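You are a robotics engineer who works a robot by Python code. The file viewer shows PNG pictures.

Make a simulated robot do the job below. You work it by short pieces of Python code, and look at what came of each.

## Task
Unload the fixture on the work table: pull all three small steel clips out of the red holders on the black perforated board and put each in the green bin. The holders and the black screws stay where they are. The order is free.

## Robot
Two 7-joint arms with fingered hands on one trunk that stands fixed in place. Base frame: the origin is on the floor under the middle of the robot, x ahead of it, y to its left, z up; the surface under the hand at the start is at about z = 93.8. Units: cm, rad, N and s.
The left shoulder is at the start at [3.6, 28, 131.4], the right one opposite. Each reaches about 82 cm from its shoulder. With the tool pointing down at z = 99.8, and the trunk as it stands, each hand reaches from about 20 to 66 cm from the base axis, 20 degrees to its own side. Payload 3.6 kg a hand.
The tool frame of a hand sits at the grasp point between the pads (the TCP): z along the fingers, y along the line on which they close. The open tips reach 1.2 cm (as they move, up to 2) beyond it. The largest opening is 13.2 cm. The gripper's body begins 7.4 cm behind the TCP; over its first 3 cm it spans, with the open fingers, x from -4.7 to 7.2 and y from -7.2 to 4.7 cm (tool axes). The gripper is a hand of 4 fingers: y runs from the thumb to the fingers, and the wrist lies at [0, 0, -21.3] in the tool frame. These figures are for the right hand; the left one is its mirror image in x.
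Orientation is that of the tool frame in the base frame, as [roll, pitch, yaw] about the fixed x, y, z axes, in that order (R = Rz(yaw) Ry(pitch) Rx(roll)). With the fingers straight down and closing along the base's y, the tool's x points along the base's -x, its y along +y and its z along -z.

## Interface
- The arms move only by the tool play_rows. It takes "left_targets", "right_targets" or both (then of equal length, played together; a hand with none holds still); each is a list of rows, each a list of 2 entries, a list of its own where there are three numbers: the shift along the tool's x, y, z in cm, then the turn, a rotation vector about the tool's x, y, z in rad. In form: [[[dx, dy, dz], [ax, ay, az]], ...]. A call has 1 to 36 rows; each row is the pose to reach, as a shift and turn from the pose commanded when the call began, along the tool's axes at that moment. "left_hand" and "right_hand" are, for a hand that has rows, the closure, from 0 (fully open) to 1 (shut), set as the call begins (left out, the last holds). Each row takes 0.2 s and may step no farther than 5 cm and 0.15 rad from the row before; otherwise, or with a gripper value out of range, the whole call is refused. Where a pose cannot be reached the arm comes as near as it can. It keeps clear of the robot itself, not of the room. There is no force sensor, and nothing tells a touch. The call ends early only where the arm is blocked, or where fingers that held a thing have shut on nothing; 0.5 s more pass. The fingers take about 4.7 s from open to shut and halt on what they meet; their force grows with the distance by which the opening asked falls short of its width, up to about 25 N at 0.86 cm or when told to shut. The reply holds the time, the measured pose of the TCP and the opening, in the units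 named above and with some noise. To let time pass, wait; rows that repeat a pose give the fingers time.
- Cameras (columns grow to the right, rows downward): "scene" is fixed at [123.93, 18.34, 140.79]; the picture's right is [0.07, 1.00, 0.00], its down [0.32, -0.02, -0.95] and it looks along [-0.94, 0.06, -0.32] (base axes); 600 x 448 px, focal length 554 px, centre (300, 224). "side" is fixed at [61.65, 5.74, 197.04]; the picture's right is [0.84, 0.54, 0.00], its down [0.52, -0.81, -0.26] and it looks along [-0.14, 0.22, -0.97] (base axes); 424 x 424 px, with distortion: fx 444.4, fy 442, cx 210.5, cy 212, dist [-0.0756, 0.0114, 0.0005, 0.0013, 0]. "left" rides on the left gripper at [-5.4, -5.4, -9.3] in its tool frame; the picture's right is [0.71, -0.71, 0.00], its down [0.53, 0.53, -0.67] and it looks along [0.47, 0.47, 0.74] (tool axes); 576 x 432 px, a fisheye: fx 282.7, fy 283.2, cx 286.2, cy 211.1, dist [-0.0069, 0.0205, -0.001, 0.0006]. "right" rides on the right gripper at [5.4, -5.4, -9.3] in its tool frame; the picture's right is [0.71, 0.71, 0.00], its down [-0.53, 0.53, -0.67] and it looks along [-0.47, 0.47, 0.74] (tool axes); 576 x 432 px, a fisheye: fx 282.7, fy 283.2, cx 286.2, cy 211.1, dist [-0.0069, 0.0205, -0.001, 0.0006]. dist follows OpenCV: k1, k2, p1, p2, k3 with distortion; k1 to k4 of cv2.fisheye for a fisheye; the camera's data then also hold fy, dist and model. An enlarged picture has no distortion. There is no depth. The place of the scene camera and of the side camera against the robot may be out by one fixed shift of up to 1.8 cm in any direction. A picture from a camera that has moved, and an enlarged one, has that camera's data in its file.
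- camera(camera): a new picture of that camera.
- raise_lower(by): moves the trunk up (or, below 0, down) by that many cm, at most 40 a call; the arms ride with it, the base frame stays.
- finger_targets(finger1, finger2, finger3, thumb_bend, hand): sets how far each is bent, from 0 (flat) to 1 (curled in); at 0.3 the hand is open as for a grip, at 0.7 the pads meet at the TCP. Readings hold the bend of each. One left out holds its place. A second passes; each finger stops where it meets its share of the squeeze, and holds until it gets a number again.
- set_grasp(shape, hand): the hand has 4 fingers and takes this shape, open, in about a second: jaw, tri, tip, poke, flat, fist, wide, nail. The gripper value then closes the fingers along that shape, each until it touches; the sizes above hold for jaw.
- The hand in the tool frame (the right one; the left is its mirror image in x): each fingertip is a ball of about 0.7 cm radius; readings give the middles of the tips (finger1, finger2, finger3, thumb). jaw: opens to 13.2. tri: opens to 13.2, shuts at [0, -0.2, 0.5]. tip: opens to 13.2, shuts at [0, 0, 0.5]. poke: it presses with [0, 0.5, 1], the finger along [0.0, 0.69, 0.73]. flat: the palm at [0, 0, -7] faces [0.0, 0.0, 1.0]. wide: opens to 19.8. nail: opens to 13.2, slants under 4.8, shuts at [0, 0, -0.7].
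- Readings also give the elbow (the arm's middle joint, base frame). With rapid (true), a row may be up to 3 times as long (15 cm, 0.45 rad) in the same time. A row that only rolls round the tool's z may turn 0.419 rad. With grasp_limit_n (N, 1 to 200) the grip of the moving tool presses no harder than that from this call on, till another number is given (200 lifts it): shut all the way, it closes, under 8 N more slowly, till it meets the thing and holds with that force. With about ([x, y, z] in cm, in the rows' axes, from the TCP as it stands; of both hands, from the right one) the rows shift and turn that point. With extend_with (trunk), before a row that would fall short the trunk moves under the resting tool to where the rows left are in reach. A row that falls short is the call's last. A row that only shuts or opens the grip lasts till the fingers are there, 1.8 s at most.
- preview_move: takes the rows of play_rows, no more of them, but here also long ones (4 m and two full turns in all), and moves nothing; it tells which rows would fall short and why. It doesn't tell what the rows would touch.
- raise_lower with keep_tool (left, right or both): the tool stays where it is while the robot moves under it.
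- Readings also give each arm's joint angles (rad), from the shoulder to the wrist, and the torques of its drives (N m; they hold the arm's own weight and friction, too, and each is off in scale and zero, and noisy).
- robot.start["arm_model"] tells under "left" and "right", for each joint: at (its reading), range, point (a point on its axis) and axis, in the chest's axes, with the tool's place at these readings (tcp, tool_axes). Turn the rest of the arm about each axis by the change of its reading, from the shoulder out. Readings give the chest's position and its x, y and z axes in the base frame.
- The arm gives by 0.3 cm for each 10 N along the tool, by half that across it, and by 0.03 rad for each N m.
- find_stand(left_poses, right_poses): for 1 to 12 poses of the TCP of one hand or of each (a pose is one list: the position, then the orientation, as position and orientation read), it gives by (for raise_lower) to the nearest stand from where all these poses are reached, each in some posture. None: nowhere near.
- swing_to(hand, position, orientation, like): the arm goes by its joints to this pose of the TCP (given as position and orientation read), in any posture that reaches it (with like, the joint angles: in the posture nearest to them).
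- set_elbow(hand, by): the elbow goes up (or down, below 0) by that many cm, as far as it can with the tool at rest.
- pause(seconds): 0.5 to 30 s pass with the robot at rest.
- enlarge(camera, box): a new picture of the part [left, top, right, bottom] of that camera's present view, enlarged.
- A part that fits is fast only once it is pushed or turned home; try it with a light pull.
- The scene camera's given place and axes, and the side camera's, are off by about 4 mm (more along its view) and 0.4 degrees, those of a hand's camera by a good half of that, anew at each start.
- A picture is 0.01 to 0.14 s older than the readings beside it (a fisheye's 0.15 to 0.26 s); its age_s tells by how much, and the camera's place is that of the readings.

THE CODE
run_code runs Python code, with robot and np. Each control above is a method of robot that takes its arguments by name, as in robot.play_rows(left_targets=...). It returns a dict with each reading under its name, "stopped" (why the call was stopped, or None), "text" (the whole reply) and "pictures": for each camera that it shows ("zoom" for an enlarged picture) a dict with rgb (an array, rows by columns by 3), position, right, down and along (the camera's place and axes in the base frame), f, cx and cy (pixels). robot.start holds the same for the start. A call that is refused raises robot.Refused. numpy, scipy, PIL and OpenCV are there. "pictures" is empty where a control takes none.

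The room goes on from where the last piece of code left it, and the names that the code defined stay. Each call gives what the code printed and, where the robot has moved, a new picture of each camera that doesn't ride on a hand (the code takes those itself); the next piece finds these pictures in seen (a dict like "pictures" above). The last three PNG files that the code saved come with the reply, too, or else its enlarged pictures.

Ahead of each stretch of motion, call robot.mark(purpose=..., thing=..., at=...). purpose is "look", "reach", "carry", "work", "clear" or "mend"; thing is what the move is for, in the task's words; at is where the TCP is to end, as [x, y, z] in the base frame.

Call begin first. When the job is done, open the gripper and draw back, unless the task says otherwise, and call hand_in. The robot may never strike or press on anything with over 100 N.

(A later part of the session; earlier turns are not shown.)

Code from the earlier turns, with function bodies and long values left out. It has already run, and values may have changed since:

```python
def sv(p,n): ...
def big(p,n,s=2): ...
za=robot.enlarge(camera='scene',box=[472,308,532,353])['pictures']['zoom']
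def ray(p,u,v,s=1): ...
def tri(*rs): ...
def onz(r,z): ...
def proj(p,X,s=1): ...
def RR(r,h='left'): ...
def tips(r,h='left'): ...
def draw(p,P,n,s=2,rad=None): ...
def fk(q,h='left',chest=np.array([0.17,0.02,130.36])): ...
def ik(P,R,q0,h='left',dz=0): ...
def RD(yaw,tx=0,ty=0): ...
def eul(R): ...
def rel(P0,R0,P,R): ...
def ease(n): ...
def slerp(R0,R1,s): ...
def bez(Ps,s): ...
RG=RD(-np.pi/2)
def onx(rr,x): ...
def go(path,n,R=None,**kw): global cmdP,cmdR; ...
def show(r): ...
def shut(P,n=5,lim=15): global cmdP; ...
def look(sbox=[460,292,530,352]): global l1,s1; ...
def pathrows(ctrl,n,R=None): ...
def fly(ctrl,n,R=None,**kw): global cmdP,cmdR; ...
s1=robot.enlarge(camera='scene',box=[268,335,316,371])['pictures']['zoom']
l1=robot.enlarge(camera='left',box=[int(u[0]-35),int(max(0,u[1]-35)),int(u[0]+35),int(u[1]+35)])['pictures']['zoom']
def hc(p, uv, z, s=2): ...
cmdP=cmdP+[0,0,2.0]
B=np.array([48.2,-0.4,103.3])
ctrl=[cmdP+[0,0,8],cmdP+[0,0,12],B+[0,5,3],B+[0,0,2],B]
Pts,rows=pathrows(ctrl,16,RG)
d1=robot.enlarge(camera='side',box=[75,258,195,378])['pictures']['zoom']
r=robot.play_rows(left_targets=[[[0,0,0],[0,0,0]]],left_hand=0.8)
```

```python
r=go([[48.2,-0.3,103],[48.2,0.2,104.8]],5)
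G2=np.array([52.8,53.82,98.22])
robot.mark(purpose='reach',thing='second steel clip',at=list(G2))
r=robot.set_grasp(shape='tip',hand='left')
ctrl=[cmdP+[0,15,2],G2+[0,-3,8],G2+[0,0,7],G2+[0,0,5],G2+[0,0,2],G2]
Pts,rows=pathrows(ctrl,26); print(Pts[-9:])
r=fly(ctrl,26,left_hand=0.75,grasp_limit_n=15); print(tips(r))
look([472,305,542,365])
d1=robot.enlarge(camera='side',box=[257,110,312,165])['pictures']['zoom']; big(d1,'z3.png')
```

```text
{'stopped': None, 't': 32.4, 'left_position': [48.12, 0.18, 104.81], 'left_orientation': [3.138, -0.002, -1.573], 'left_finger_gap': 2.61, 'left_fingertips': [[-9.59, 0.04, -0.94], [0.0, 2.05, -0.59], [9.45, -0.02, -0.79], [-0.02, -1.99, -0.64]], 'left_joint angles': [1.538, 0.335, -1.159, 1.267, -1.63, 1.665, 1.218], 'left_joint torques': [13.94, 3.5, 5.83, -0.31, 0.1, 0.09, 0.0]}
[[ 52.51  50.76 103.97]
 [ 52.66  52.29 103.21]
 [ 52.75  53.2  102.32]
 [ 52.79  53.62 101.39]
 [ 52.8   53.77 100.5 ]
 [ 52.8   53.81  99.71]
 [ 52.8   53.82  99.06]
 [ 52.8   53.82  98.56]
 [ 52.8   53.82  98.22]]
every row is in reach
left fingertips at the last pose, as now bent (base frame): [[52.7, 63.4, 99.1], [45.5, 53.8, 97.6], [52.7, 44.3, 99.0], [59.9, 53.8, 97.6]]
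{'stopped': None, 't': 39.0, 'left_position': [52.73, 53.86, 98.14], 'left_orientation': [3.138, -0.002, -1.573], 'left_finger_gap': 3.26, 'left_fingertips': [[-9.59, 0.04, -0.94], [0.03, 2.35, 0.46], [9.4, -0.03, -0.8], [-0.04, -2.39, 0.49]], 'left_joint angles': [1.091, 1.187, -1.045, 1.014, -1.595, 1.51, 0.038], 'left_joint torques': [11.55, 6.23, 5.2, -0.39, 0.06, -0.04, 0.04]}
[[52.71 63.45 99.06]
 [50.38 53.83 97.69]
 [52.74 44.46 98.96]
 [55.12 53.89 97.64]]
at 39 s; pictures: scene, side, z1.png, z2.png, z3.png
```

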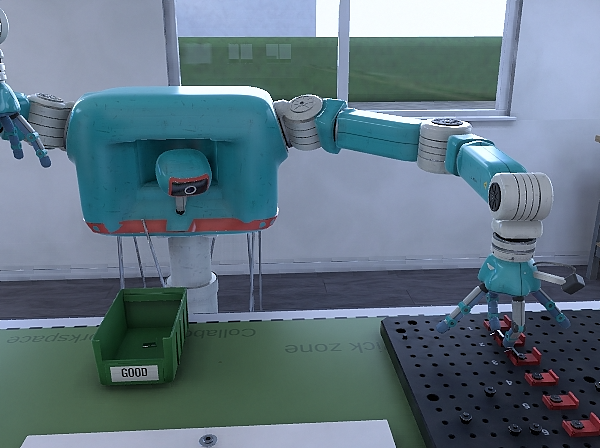

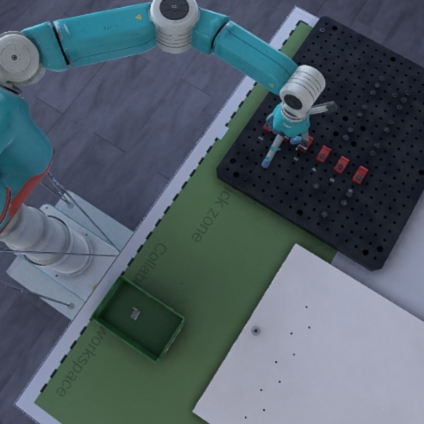

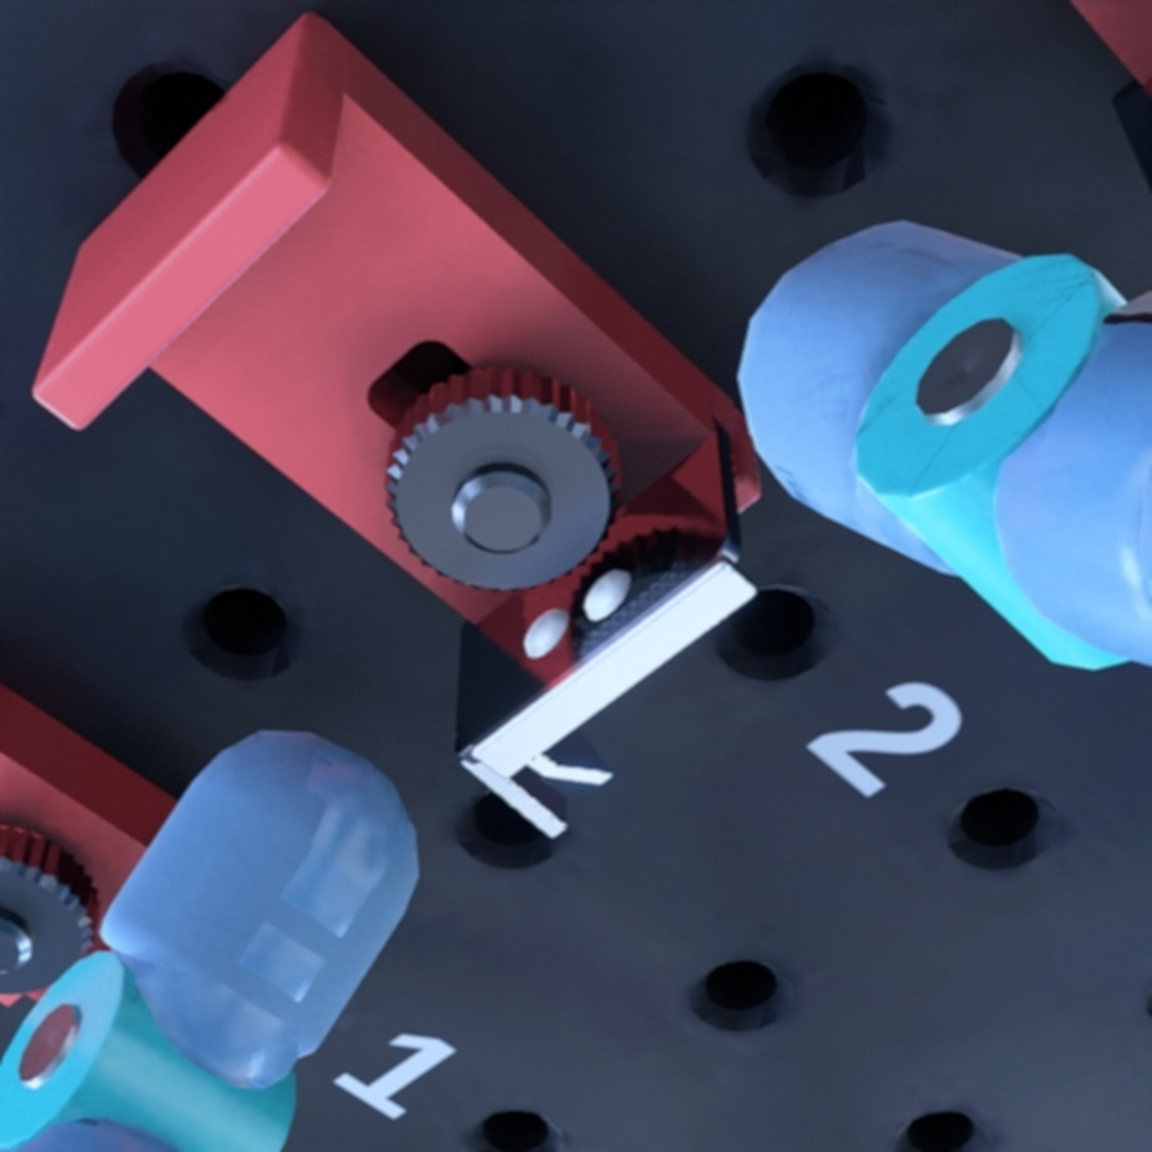

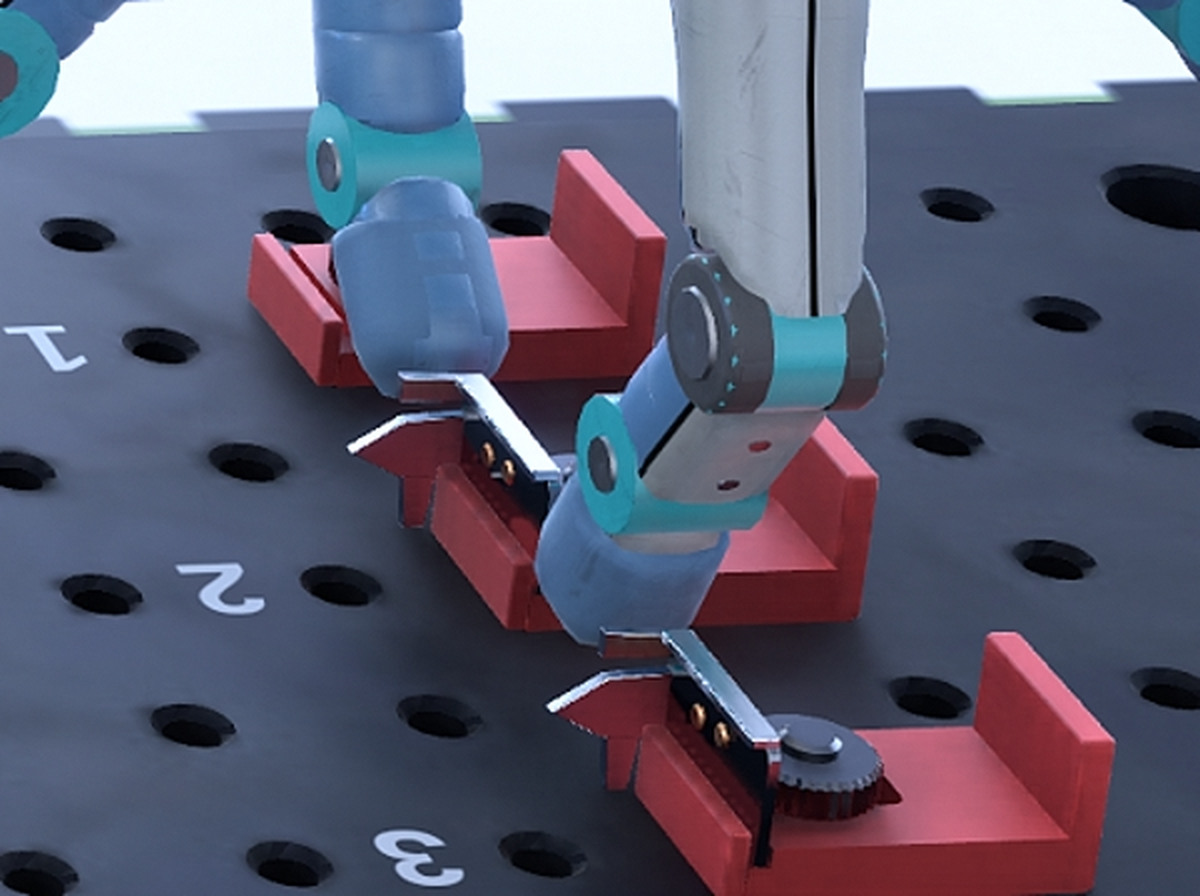

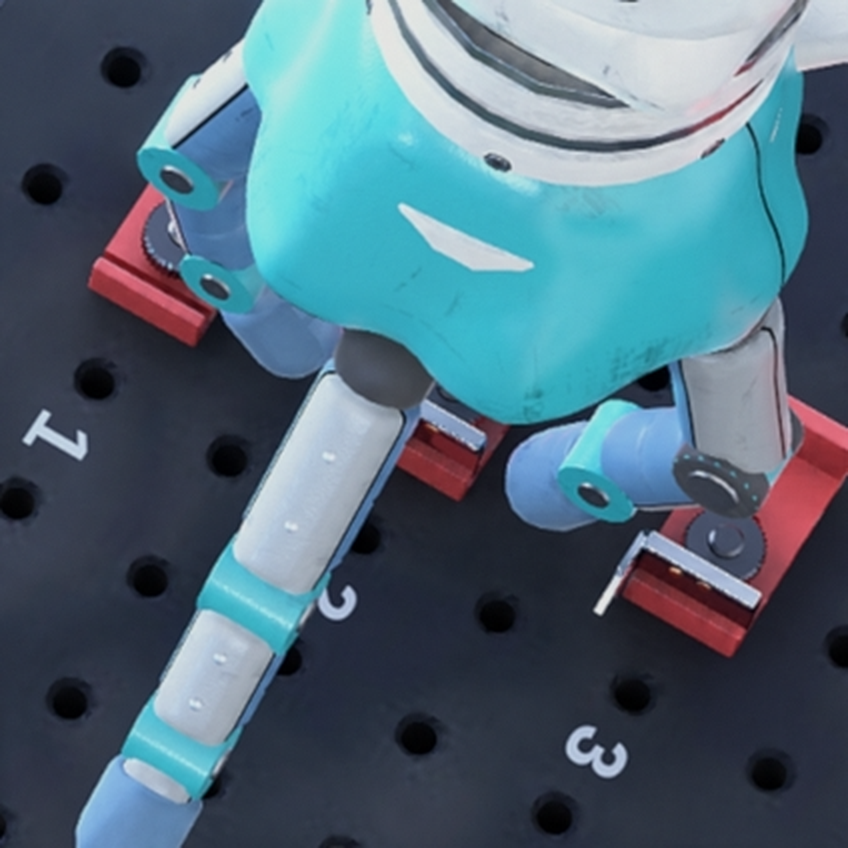

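```python
print('thumb cap',tri(ray(s1,602,463,2),ray(d1,593,493,2)),'f2 cap',tri(ray(s1,328,164,2),ray(d1,214,286,2)))
X=tri(ray(s1,695,333,2),ray(d1,710,487,2))[0]; print(X,onx(ray(s1,695,333,2),X[0]),onx(ray(s1,777,334,2),X[0]))
print('thumb',tri(ray(s1,620,570,2),ray(d1,553,484,2)),'f2',tri(ray(s1,428,324,2),ray(d1,293,333,2)))
print('flange near',tri(ray(s1,546,474,2),ray(d1,482,443,2)))
print('plate near edge',[onx(ray(za,*u,2),53.15) for u in [(638,606),(630,660),(622,728)]])
print('hand cam',hc(l1,(740,576),98.0),hc(l1,(488,765),98.0),hc(l1,(729,551),97.85),hc(l1,(865,388),97.65),hc(l1,(311,838),97.65))
```

```text
thumb cap (array([55.09, 53.25, 99.53]), [0.04, 0.04]) f2 cap (array([48.23, 53.29, 99.11]), [0.02, 0.02])
[ 56.7   53.17 101.86] [ 56.7   53.13 101.84] [ 56.7   53.93 101.8 ]
thumb (array([54.37, 53.9 , 97.87]), [0.01, 0.01]) f2 (array([49.56, 53.9 , 97.91]), [0.03, 0.03])
flange near (array([53.09, 53.69, 98.22]), [0.03, 0.03])
plate near edge [array([53.15, 53.74, 97.95]), array([53.15, 53.74, 97.49]), array([53.15, 53.75, 96.91])]
hand cam [53.64 53.63 98.  ] [51.69 53.65 98.  ] [53.64 53.71 97.85] [54.75 53.87 97.65] [50.25 53.8  97.65]
at 39 s; pictures: none, as the robot has not moved
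```

```python
P=cmdP+[0.09,-0.13,0.0]
r=shut(P,n=7,lim=4); look([472,305,542,365])
```

```text
{'stopped': None, 't': 40.9, 'left_position': [52.85, 53.67, 98.27], 'left_orientation': [3.138, -0.002, -1.573], 'left_finger_gap': 1.6, 'left_fingertips': [[-8.77, -0.06, -0.23], [0.02, 1.64, 0.63], [8.75, 0.05, -0.17], [-0.01, -1.55, 0.49]], 'left_joint angles': [1.091, 1.185, -1.045, 1.016, -1.595, 1.51, 0.042], 'left_joint torques': [11.9, 6.43, 5.16, -0.35, 0.07, 0.0, 0.05]}
at 41 s; pictures: scene, side, z1.png, z2.png
```

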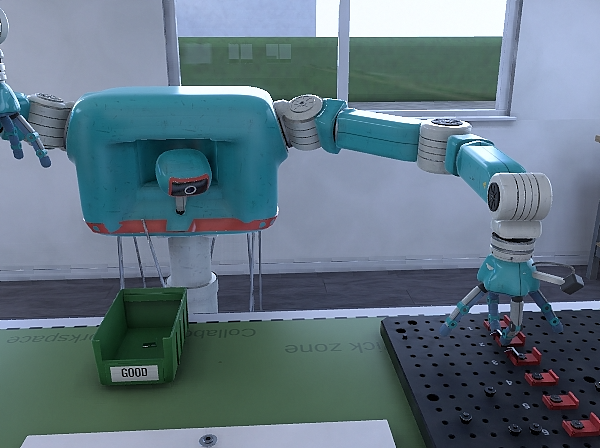

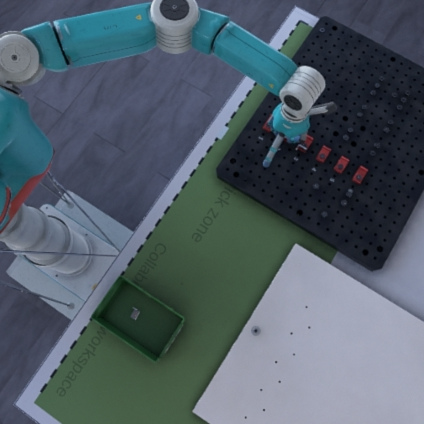

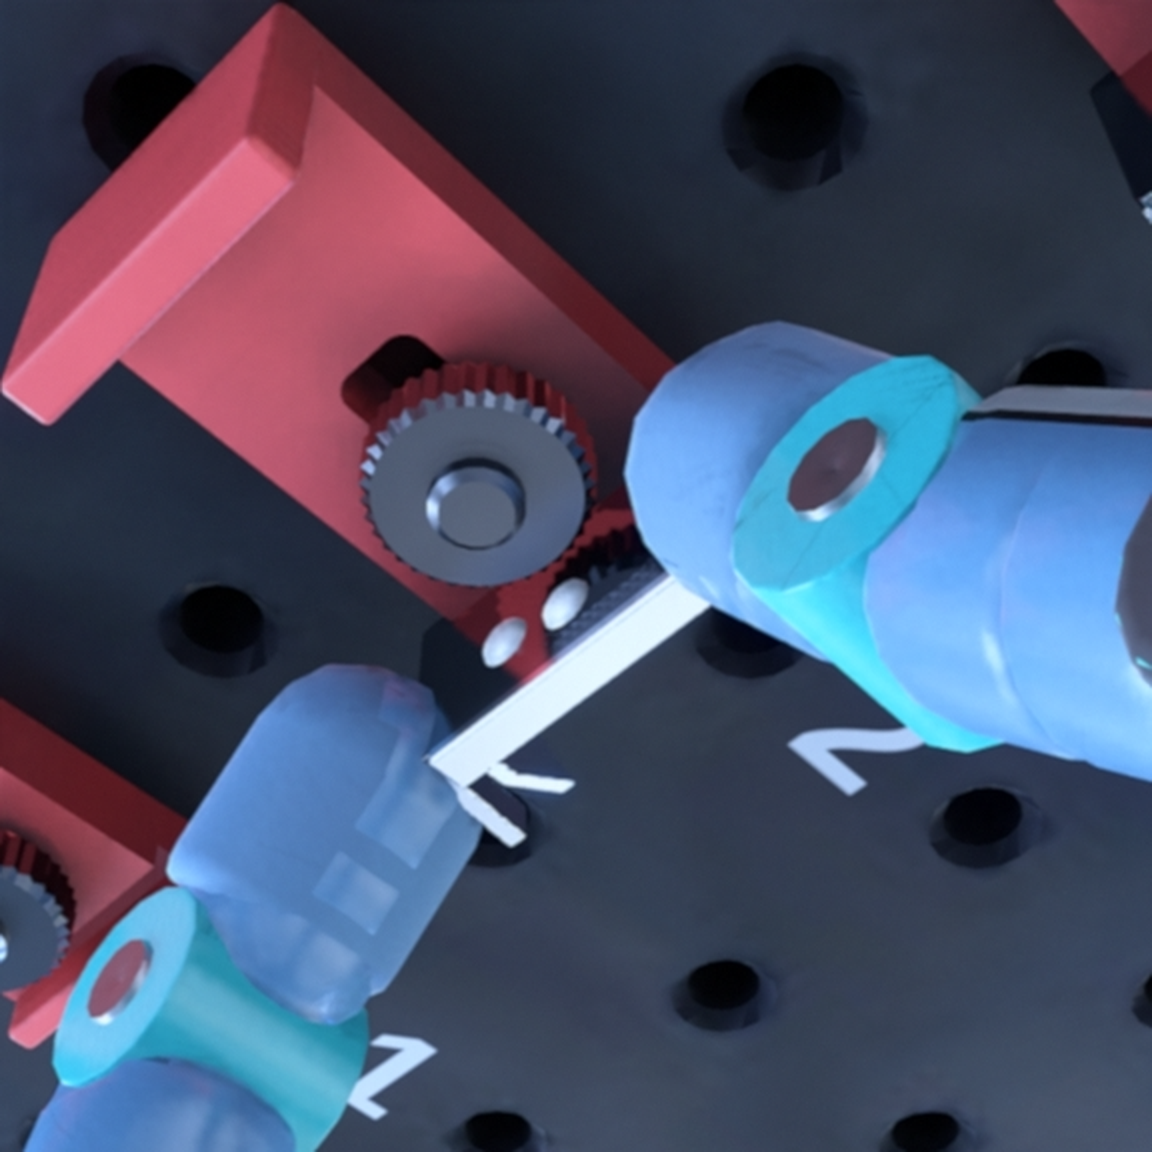

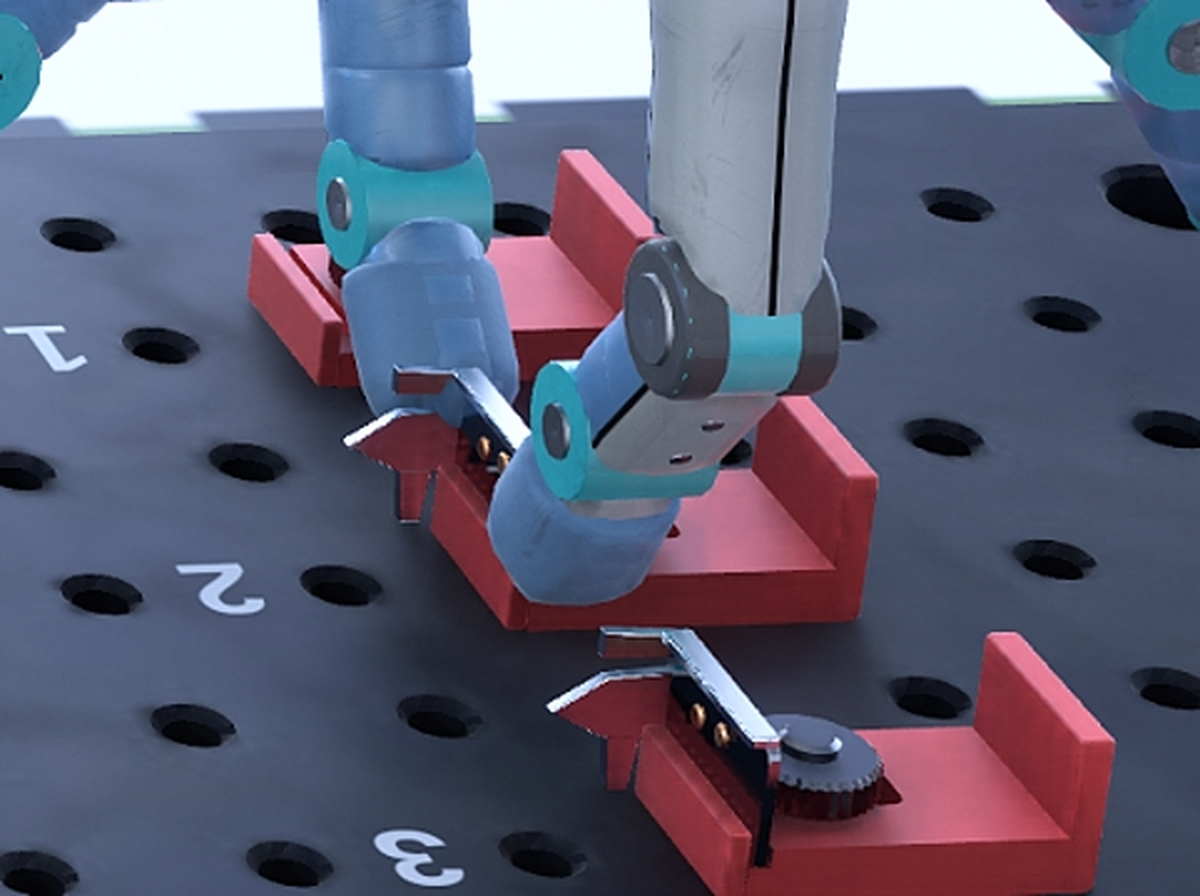

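```python
G2f=cmdP.copy()
robot.mark(purpose='work',thing='second steel clip',at=list(cmdP+[0,0,2.5]))
r=go([cmdP+[0,0,0.6],cmdP+[0,0,2.5]],5); look([472,292,547,357])
```

```text
{'stopped': None, 't': 42.2, 'left_position': [52.69, 53.69, 100.78], 'left_orientation': [3.138, -0.002, -1.573], 'left_finger_gap': 1.59, 'left_fingertips': [[-8.73, 0.05, -0.12], [0.02, 1.64, 0.63], [8.34, 0.0, 0.0], [-0.01, -1.55, 0.49]], 'left_joint angles': [1.129, 1.206, -1.038, 1.028, -1.588, 1.557, 0.047], 'left_joint torques': [11.88, 5.95, 5.17, -0.65, 0.03, 0.07, 0.03]}
at 42 s; pictures: scene, side, z1.png, z2.png
```

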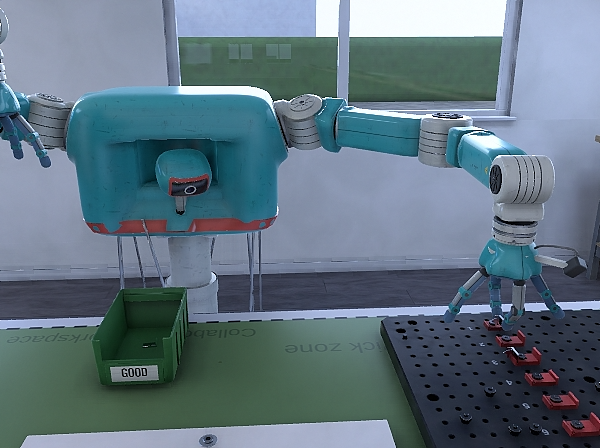

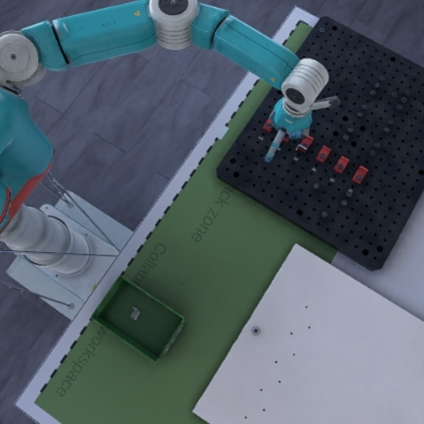

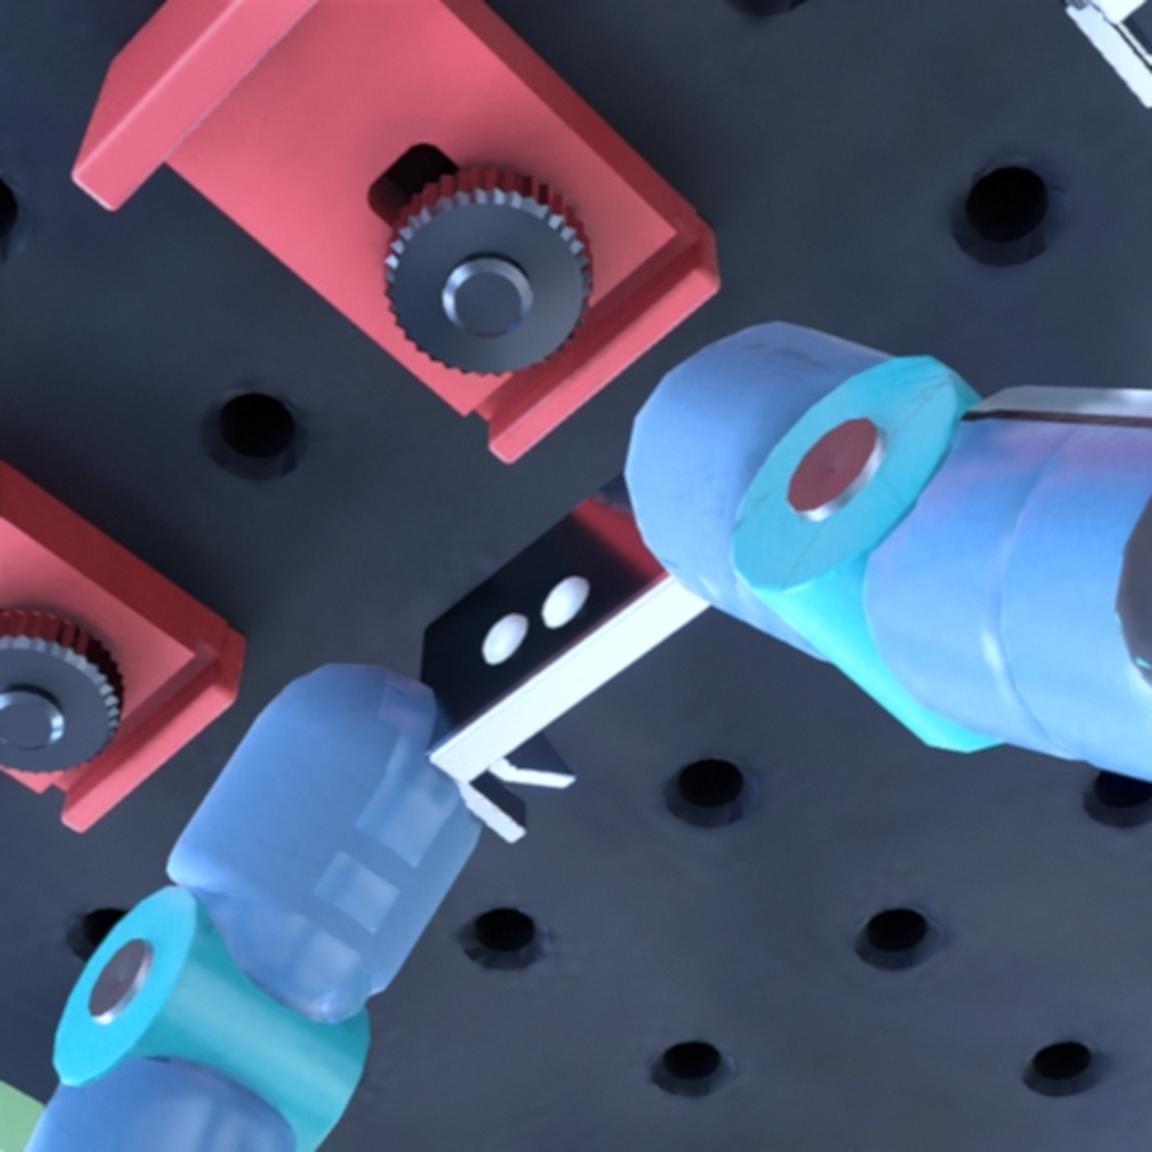

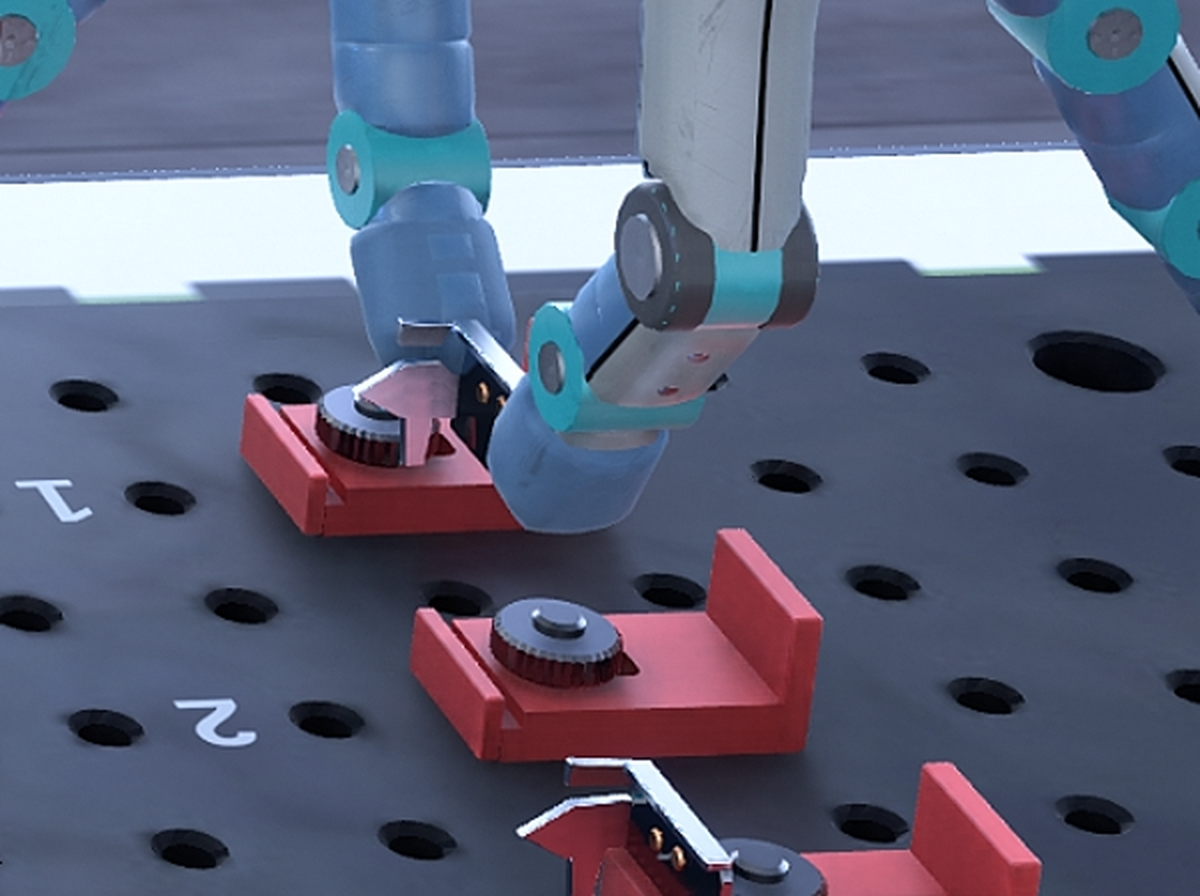

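```python
B=np.array([49.3,-0.28,98.9])
ctrl=[cmdP+[0,-3,4],cmdP+[0,-20,3],B+[0,2,8],B+[0,0,8],B+[0,0,8],B+[0,0,6],B+[0,0,3],B]
Pts,rows=pathrows(ctrl,28); print(Pts[10:])
assert all(p[2]>103.3 for p in Pts if 0.5<p[1]<17)
robot.mark(purpose='carry',thing='second steel clip to the green bin',at=list(B))
r=fly(ctrl,28)
look([70,255,220,395])
```

```text
[[ 51.66  28.7  104.77]
 [ 51.4   25.13 105.03]
 [ 51.13  21.53 105.28]
 [ 50.85  17.97 105.51]
 [ 50.57  14.51 105.72]
 [ 50.29  11.19 105.89]
 [ 50.03   8.11 106.02]
 [ 49.79   5.35 106.05]
 [ 49.59   3.04 105.94]
 [ 49.44   1.31 105.6 ]
 [ 49.35   0.3  104.93]
 [ 49.31  -0.12 103.99]
 [ 49.3   -0.24 102.94]
 [ 49.3   -0.27 101.9 ]
 [ 49.3   -0.28 100.93]
 [ 49.3   -0.28 100.09]
 [ 49.3   -0.28  99.4 ]
 [ 49.3   -0.28  98.9 ]]
every row is in reach
left fingertips at the last pose, as now bent (base frame): [[49.3, 8.3, 99.0], [47.7, -0.3, 98.3], [49.3, -8.6, 98.9], [50.8, -0.3, 98.4]]
{'stopped': None, 't': 48.3, 'left_position': [49.31, -0.3, 98.94], 'left_orientation': [-3.14, 0.0, -1.572], 'left_finger_gap': 1.61, 'left_fingertips': [[-8.66, 0.0, -0.12], [0.02, 1.59, 0.47], [8.34, 0.0, 0.0], [0.05, -1.42, 0.64]], 'left_joint angles': [1.461, 0.274, -1.208, 1.182, -1.712, 1.581, 1.168], 'left_joint torques': [13.3, 3.28, 5.48, 0.64, -0.05, -0.06, 0.09]}
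at 48 s; pictures: scene, side, z1.png, z2.png
```

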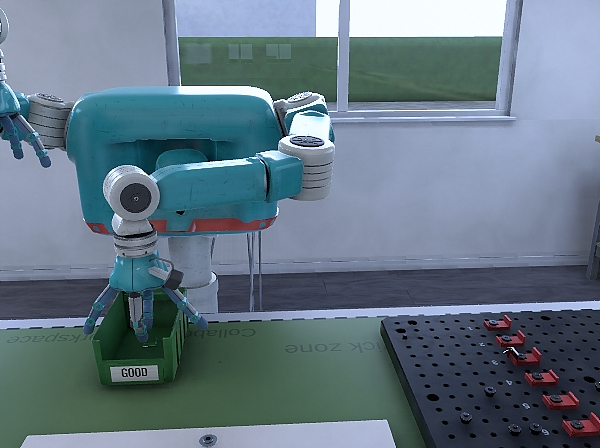

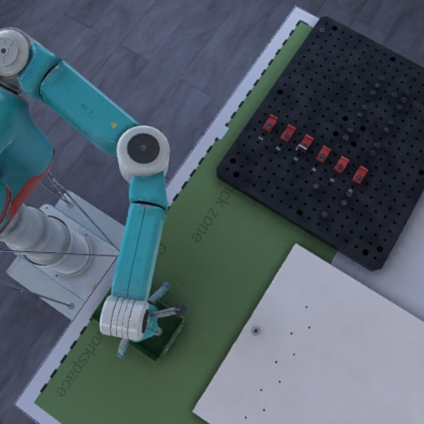

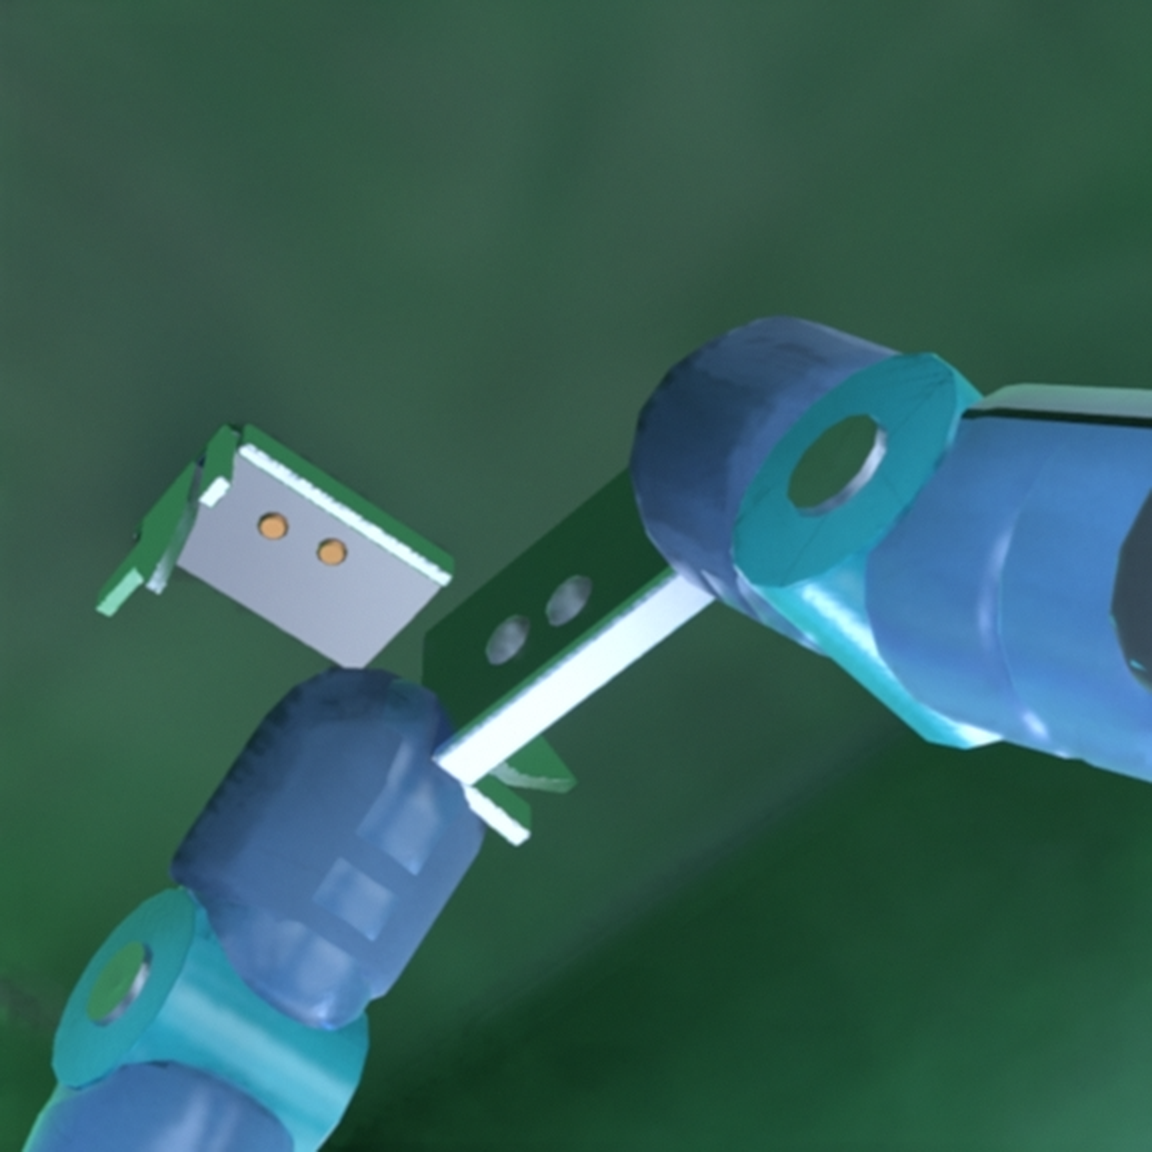

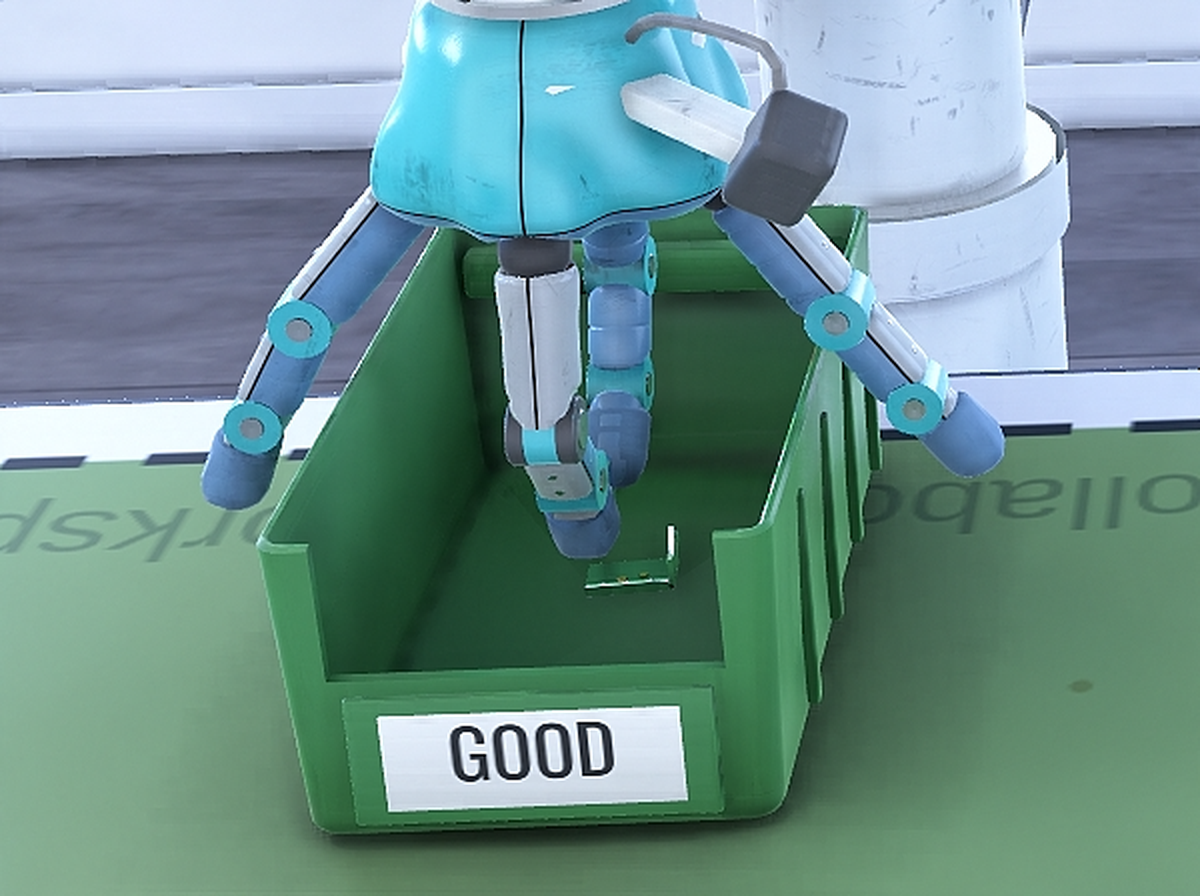

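```python
robot.mark(purpose='clear',thing='second steel clip in the green bin',at=list(cmdP))
r=robot.play_rows(left_targets=[[[0,0,0],[0,0,0]]],left_hand=0.75); show(r)
big(robot.enlarge(camera='left',box=[200,95,380,275])['pictures']['zoom'],'z0.png',1)
G3=G2f+[5.0,-0.02,0]
ctrl=[cmdP+[0,0,6],cmdP+[0,0,9],cmdP+[0,0,9],cmdP+[0,3,8],G3+[-1,-3,7],G3+[0,0,7],G3+[0,0,5],G3+[0,0,2],G3]
Pts,rows=pathrows(ctrl,30); print(Pts)
assert all(p[2]>103 for p in Pts if 0.5<p[1]<17)
robot.mark(purpose='reach',thing='third steel clip',at=list(G3))
r=fly(ctrl,30); print(tips(r))
look([485,321,555,381])
d1=robot.enlarge(camera='side',box=[274,120,329,175])['pictures']['zoom']; big(d1,'z3.png')
```

```text
{'stopped': None, 't': 49.8, 'left_position': [49.3, -0.31, 98.89], 'left_orientation': [-3.14, 0.0, -1.572], 'left_finger_gap': 3.21, 'left_fingertips': [[-9.58, 0.03, -0.82], [0.04, 2.27, 0.5], [9.52, 0.02, -0.87], [-0.03, -2.26, 0.66]], 'left_joint angles': [1.459, 0.274, -1.208, 1.182, -1.712, 1.581, 1.168], 'left_joint torques': [13.83, 3.02, 5.6, 0.34, 0.05, 0.04, 0.05]}
[[ 49.3   -0.28  99.62]
 [ 49.3   -0.28 100.57]
 [ 49.3   -0.27 101.7 ]
 [ 49.3   -0.23 102.93]
 [ 49.32  -0.07 104.18]
 [ 49.39   0.49 105.3 ]
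 [ 49.56   1.75 106.07]
 [ 49.84   3.68 106.48]
 [ 50.19   6.11 106.66]
 [ 50.6    8.91 106.71]
 [ 51.06  11.98 106.67]
 [ 51.56  15.26 106.57]
 [ 52.09  18.69 106.43]
 [ 52.64  22.22 106.26]
 [ 53.21  25.79 106.06]
 [ 53.78  29.37 105.83]
 [ 54.35  32.91 105.58]
 [ 54.91  36.36 105.3 ]
 [ 55.45  39.67 105.  ]
 [ 55.98  42.8  104.65]
 [ 56.46  45.67 104.25]
 [ 56.9   48.22 103.78]
 [ 57.28  50.37 103.21]
 [ 57.57  52.   102.51]
 [ 57.76  53.03 101.66]
 [ 57.85  53.49 100.76]
 [ 57.88  53.64  99.91]
 [ 57.89  53.67  99.19]
 [ 57.89  53.67  98.62]
 [ 57.89  53.67  98.22]]
every row is in reach
left fingertips at the last pose, as now bent (base frame): [[57.8, 63.1, 99.0], [55.5, 53.6, 97.7], [57.8, 44.1, 99.1], [60.1, 53.6, 97.6]]
{'stopped': None, 't': 56.1, 'left_position': [57.77, 53.66, 98.21], 'left_orientation': [-3.14, -0.001, -1.572], 'left_finger_gap': 3.26, 'left_fingertips': [[-9.68, 0.0, -0.94], [0.04, 2.27, 0.5], [9.6, 0.01, -1.0], [-0.03, -2.26, 0.66]], 'left_joint angles': [1.246, 0.939, -1.108, 0.525, -1.627, 1.513, -0.178], 'left_joint torques': [13.56, 5.56, 3.28, 0.19, 0.08, -0.05, 0.08]}
[[57.78 63.34 99.14]
 [55.5  53.62 97.71]
 [57.75 44.06 99.22]
 [60.03 53.69 97.55]]
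at 56 s; pictures: scene, side, z1.png, z2.png, z3.png
```

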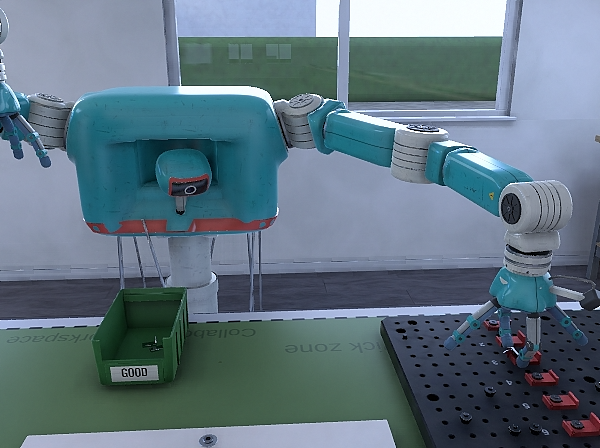

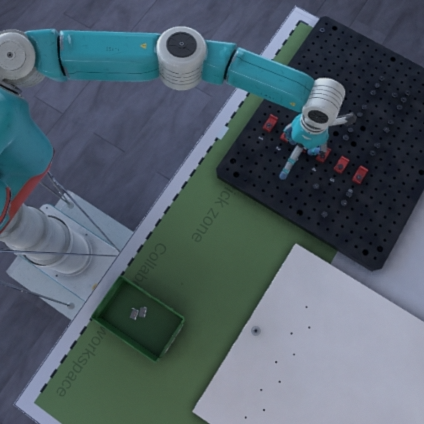

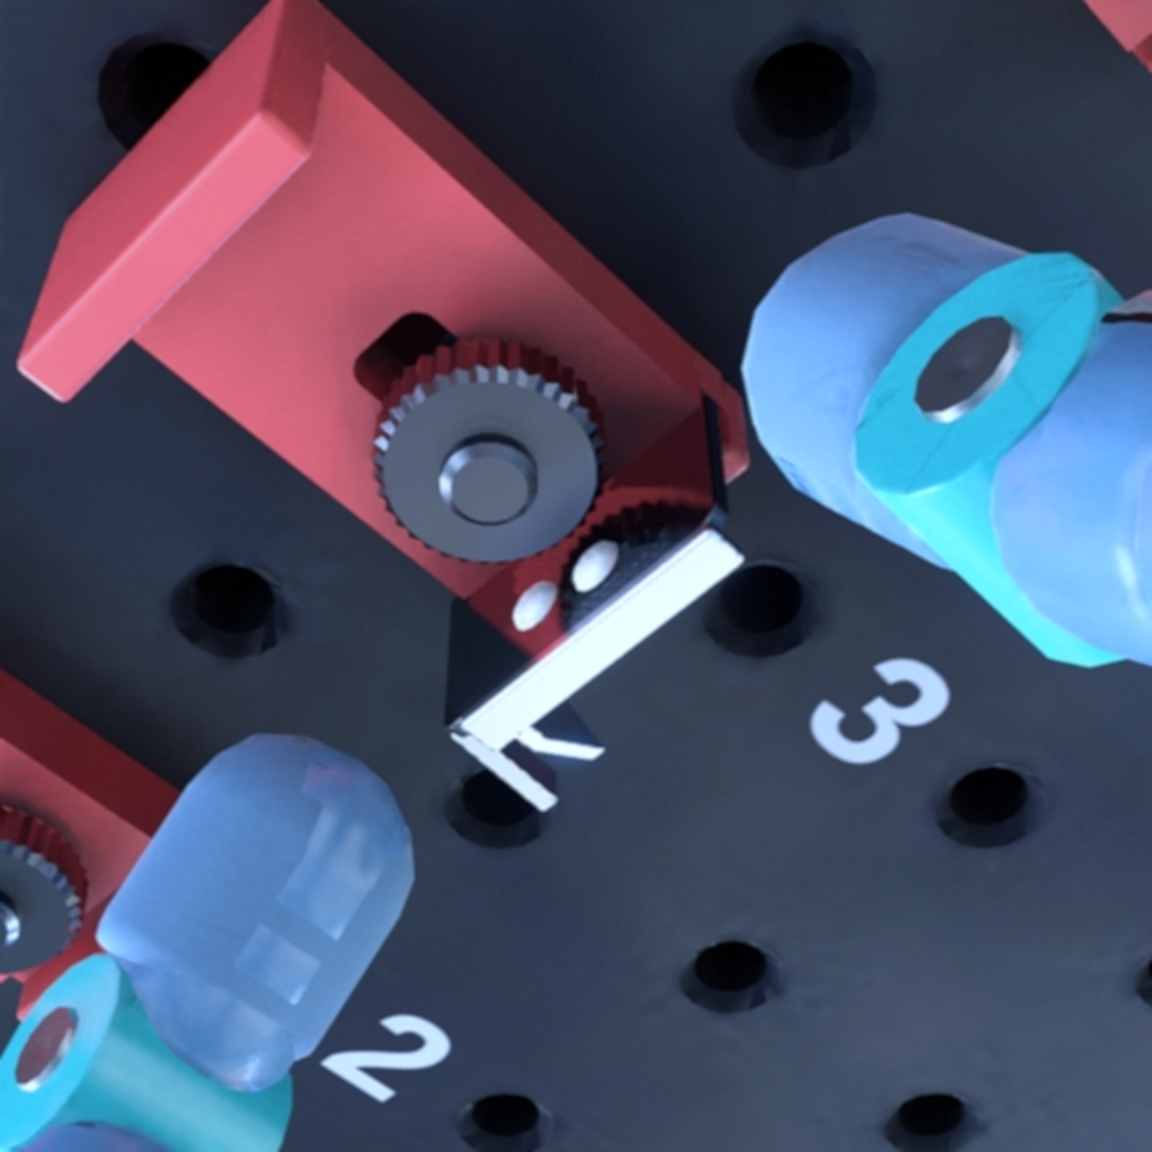

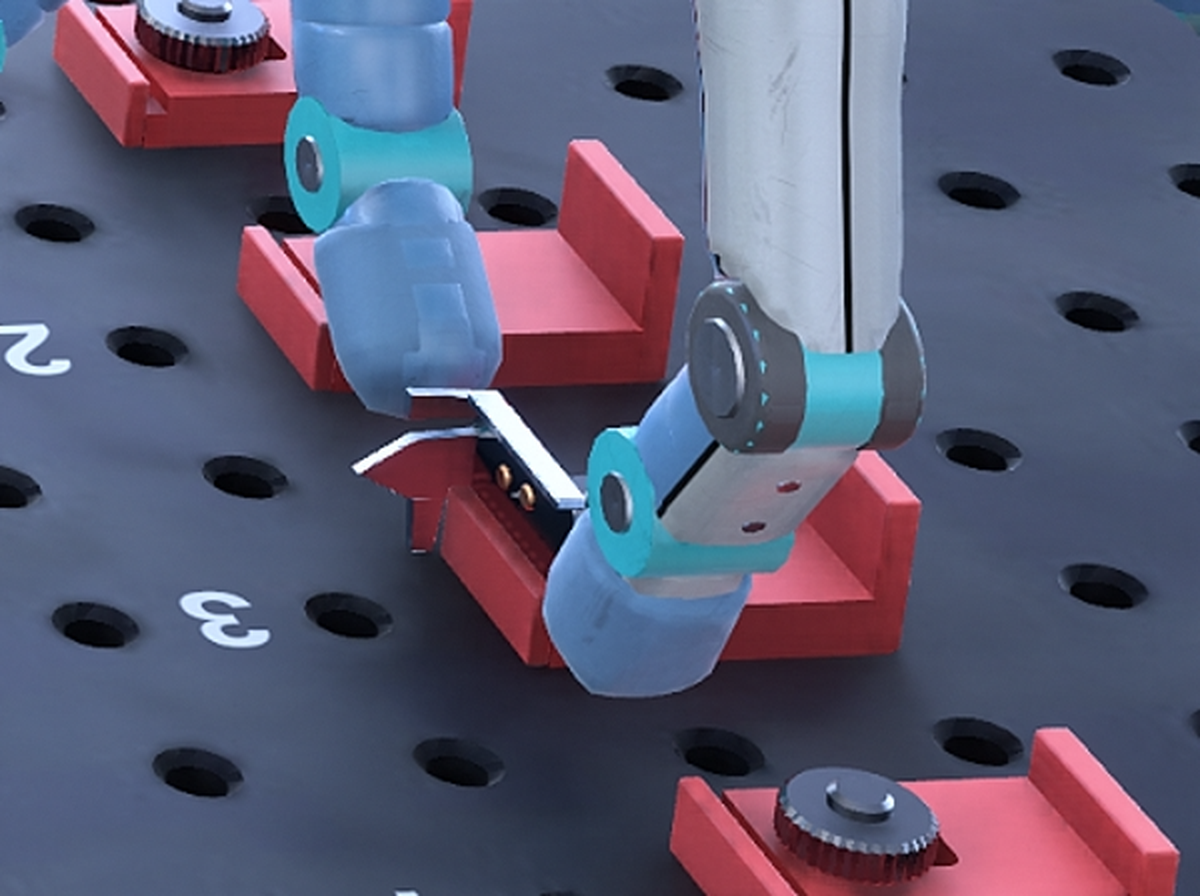

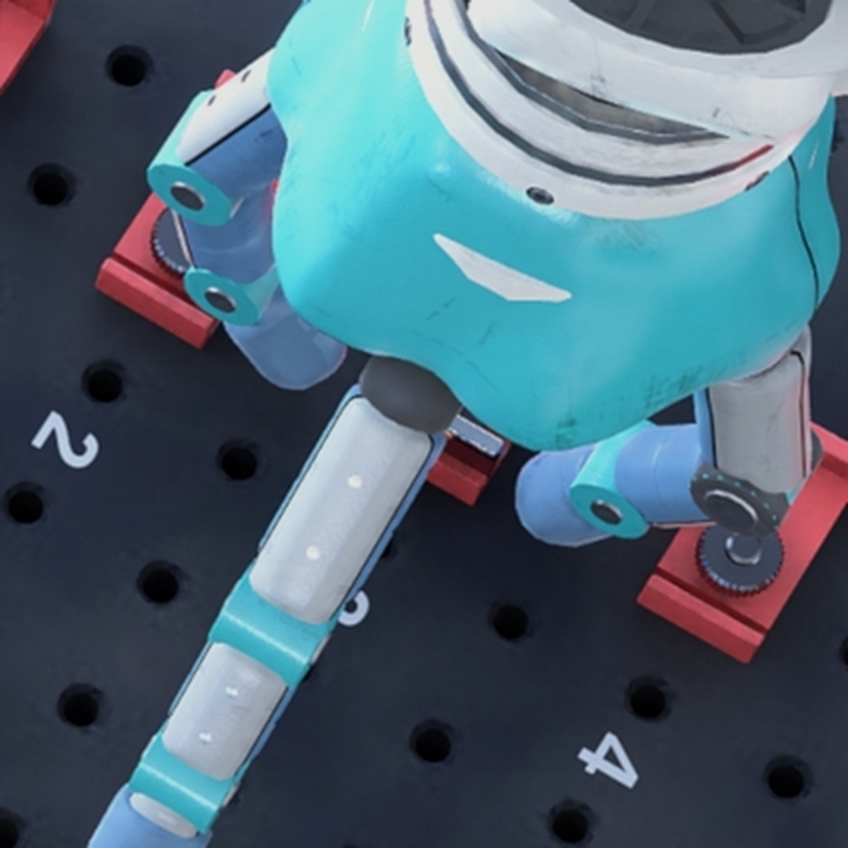

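```python
tc=tri(ray(s1,616,502,2),ray(d1,605,511,2))[0]; fc=tri(ray(s1,309,163,2),ray(d1,220,298,2))[0]; fl=tri(ray(s1,572,502,2),ray(d1,499,447,2))[0]
print(tc,fc,fl,(tc+fc)/2-fl)
print('clip 2:',(np.array([55.09,53.25,99.53])+[48.23,53.29,99.11])/2-[53.09,53.69,98.22]+[0.08,-0.14,0])
```

```text
[60.06 53.05 99.53] [53.18 53.11 99.11] [58.1  53.69 98.28] [-1.48 -0.61  1.04]
clip 2: [-1.35 -0.56  1.1 ]
at 56 s; pictures: none, as the robot has not moved
```

```python
P=cmdP+[0.14,0.06,0.02]
r=shut(P,n=7,lim=4); look([485,321,555,381])
```

```text
{'stopped': None, 't': 57.6, 'left_position': [57.74, 53.59, 98.08], 'left_orientation': [-3.14, -0.001, -1.572], 'left_finger_gap': 1.93, 'left_fingertips': [[-8.8, 0.03, -0.31], [-0.06, 1.72, 0.51], [8.81, -0.01, -0.22], [-0.06, -1.52, 0.45]], 'left_joint angles': [1.253, 0.927, -1.11, 0.499, -1.628, 1.513, -0.192], 'left_joint torques': [13.61, 5.45, 3.0, -0.09, 0.07, 0.01, 0.06]}
at 58 s; pictures: scene, side, z1.png, z2.png
```

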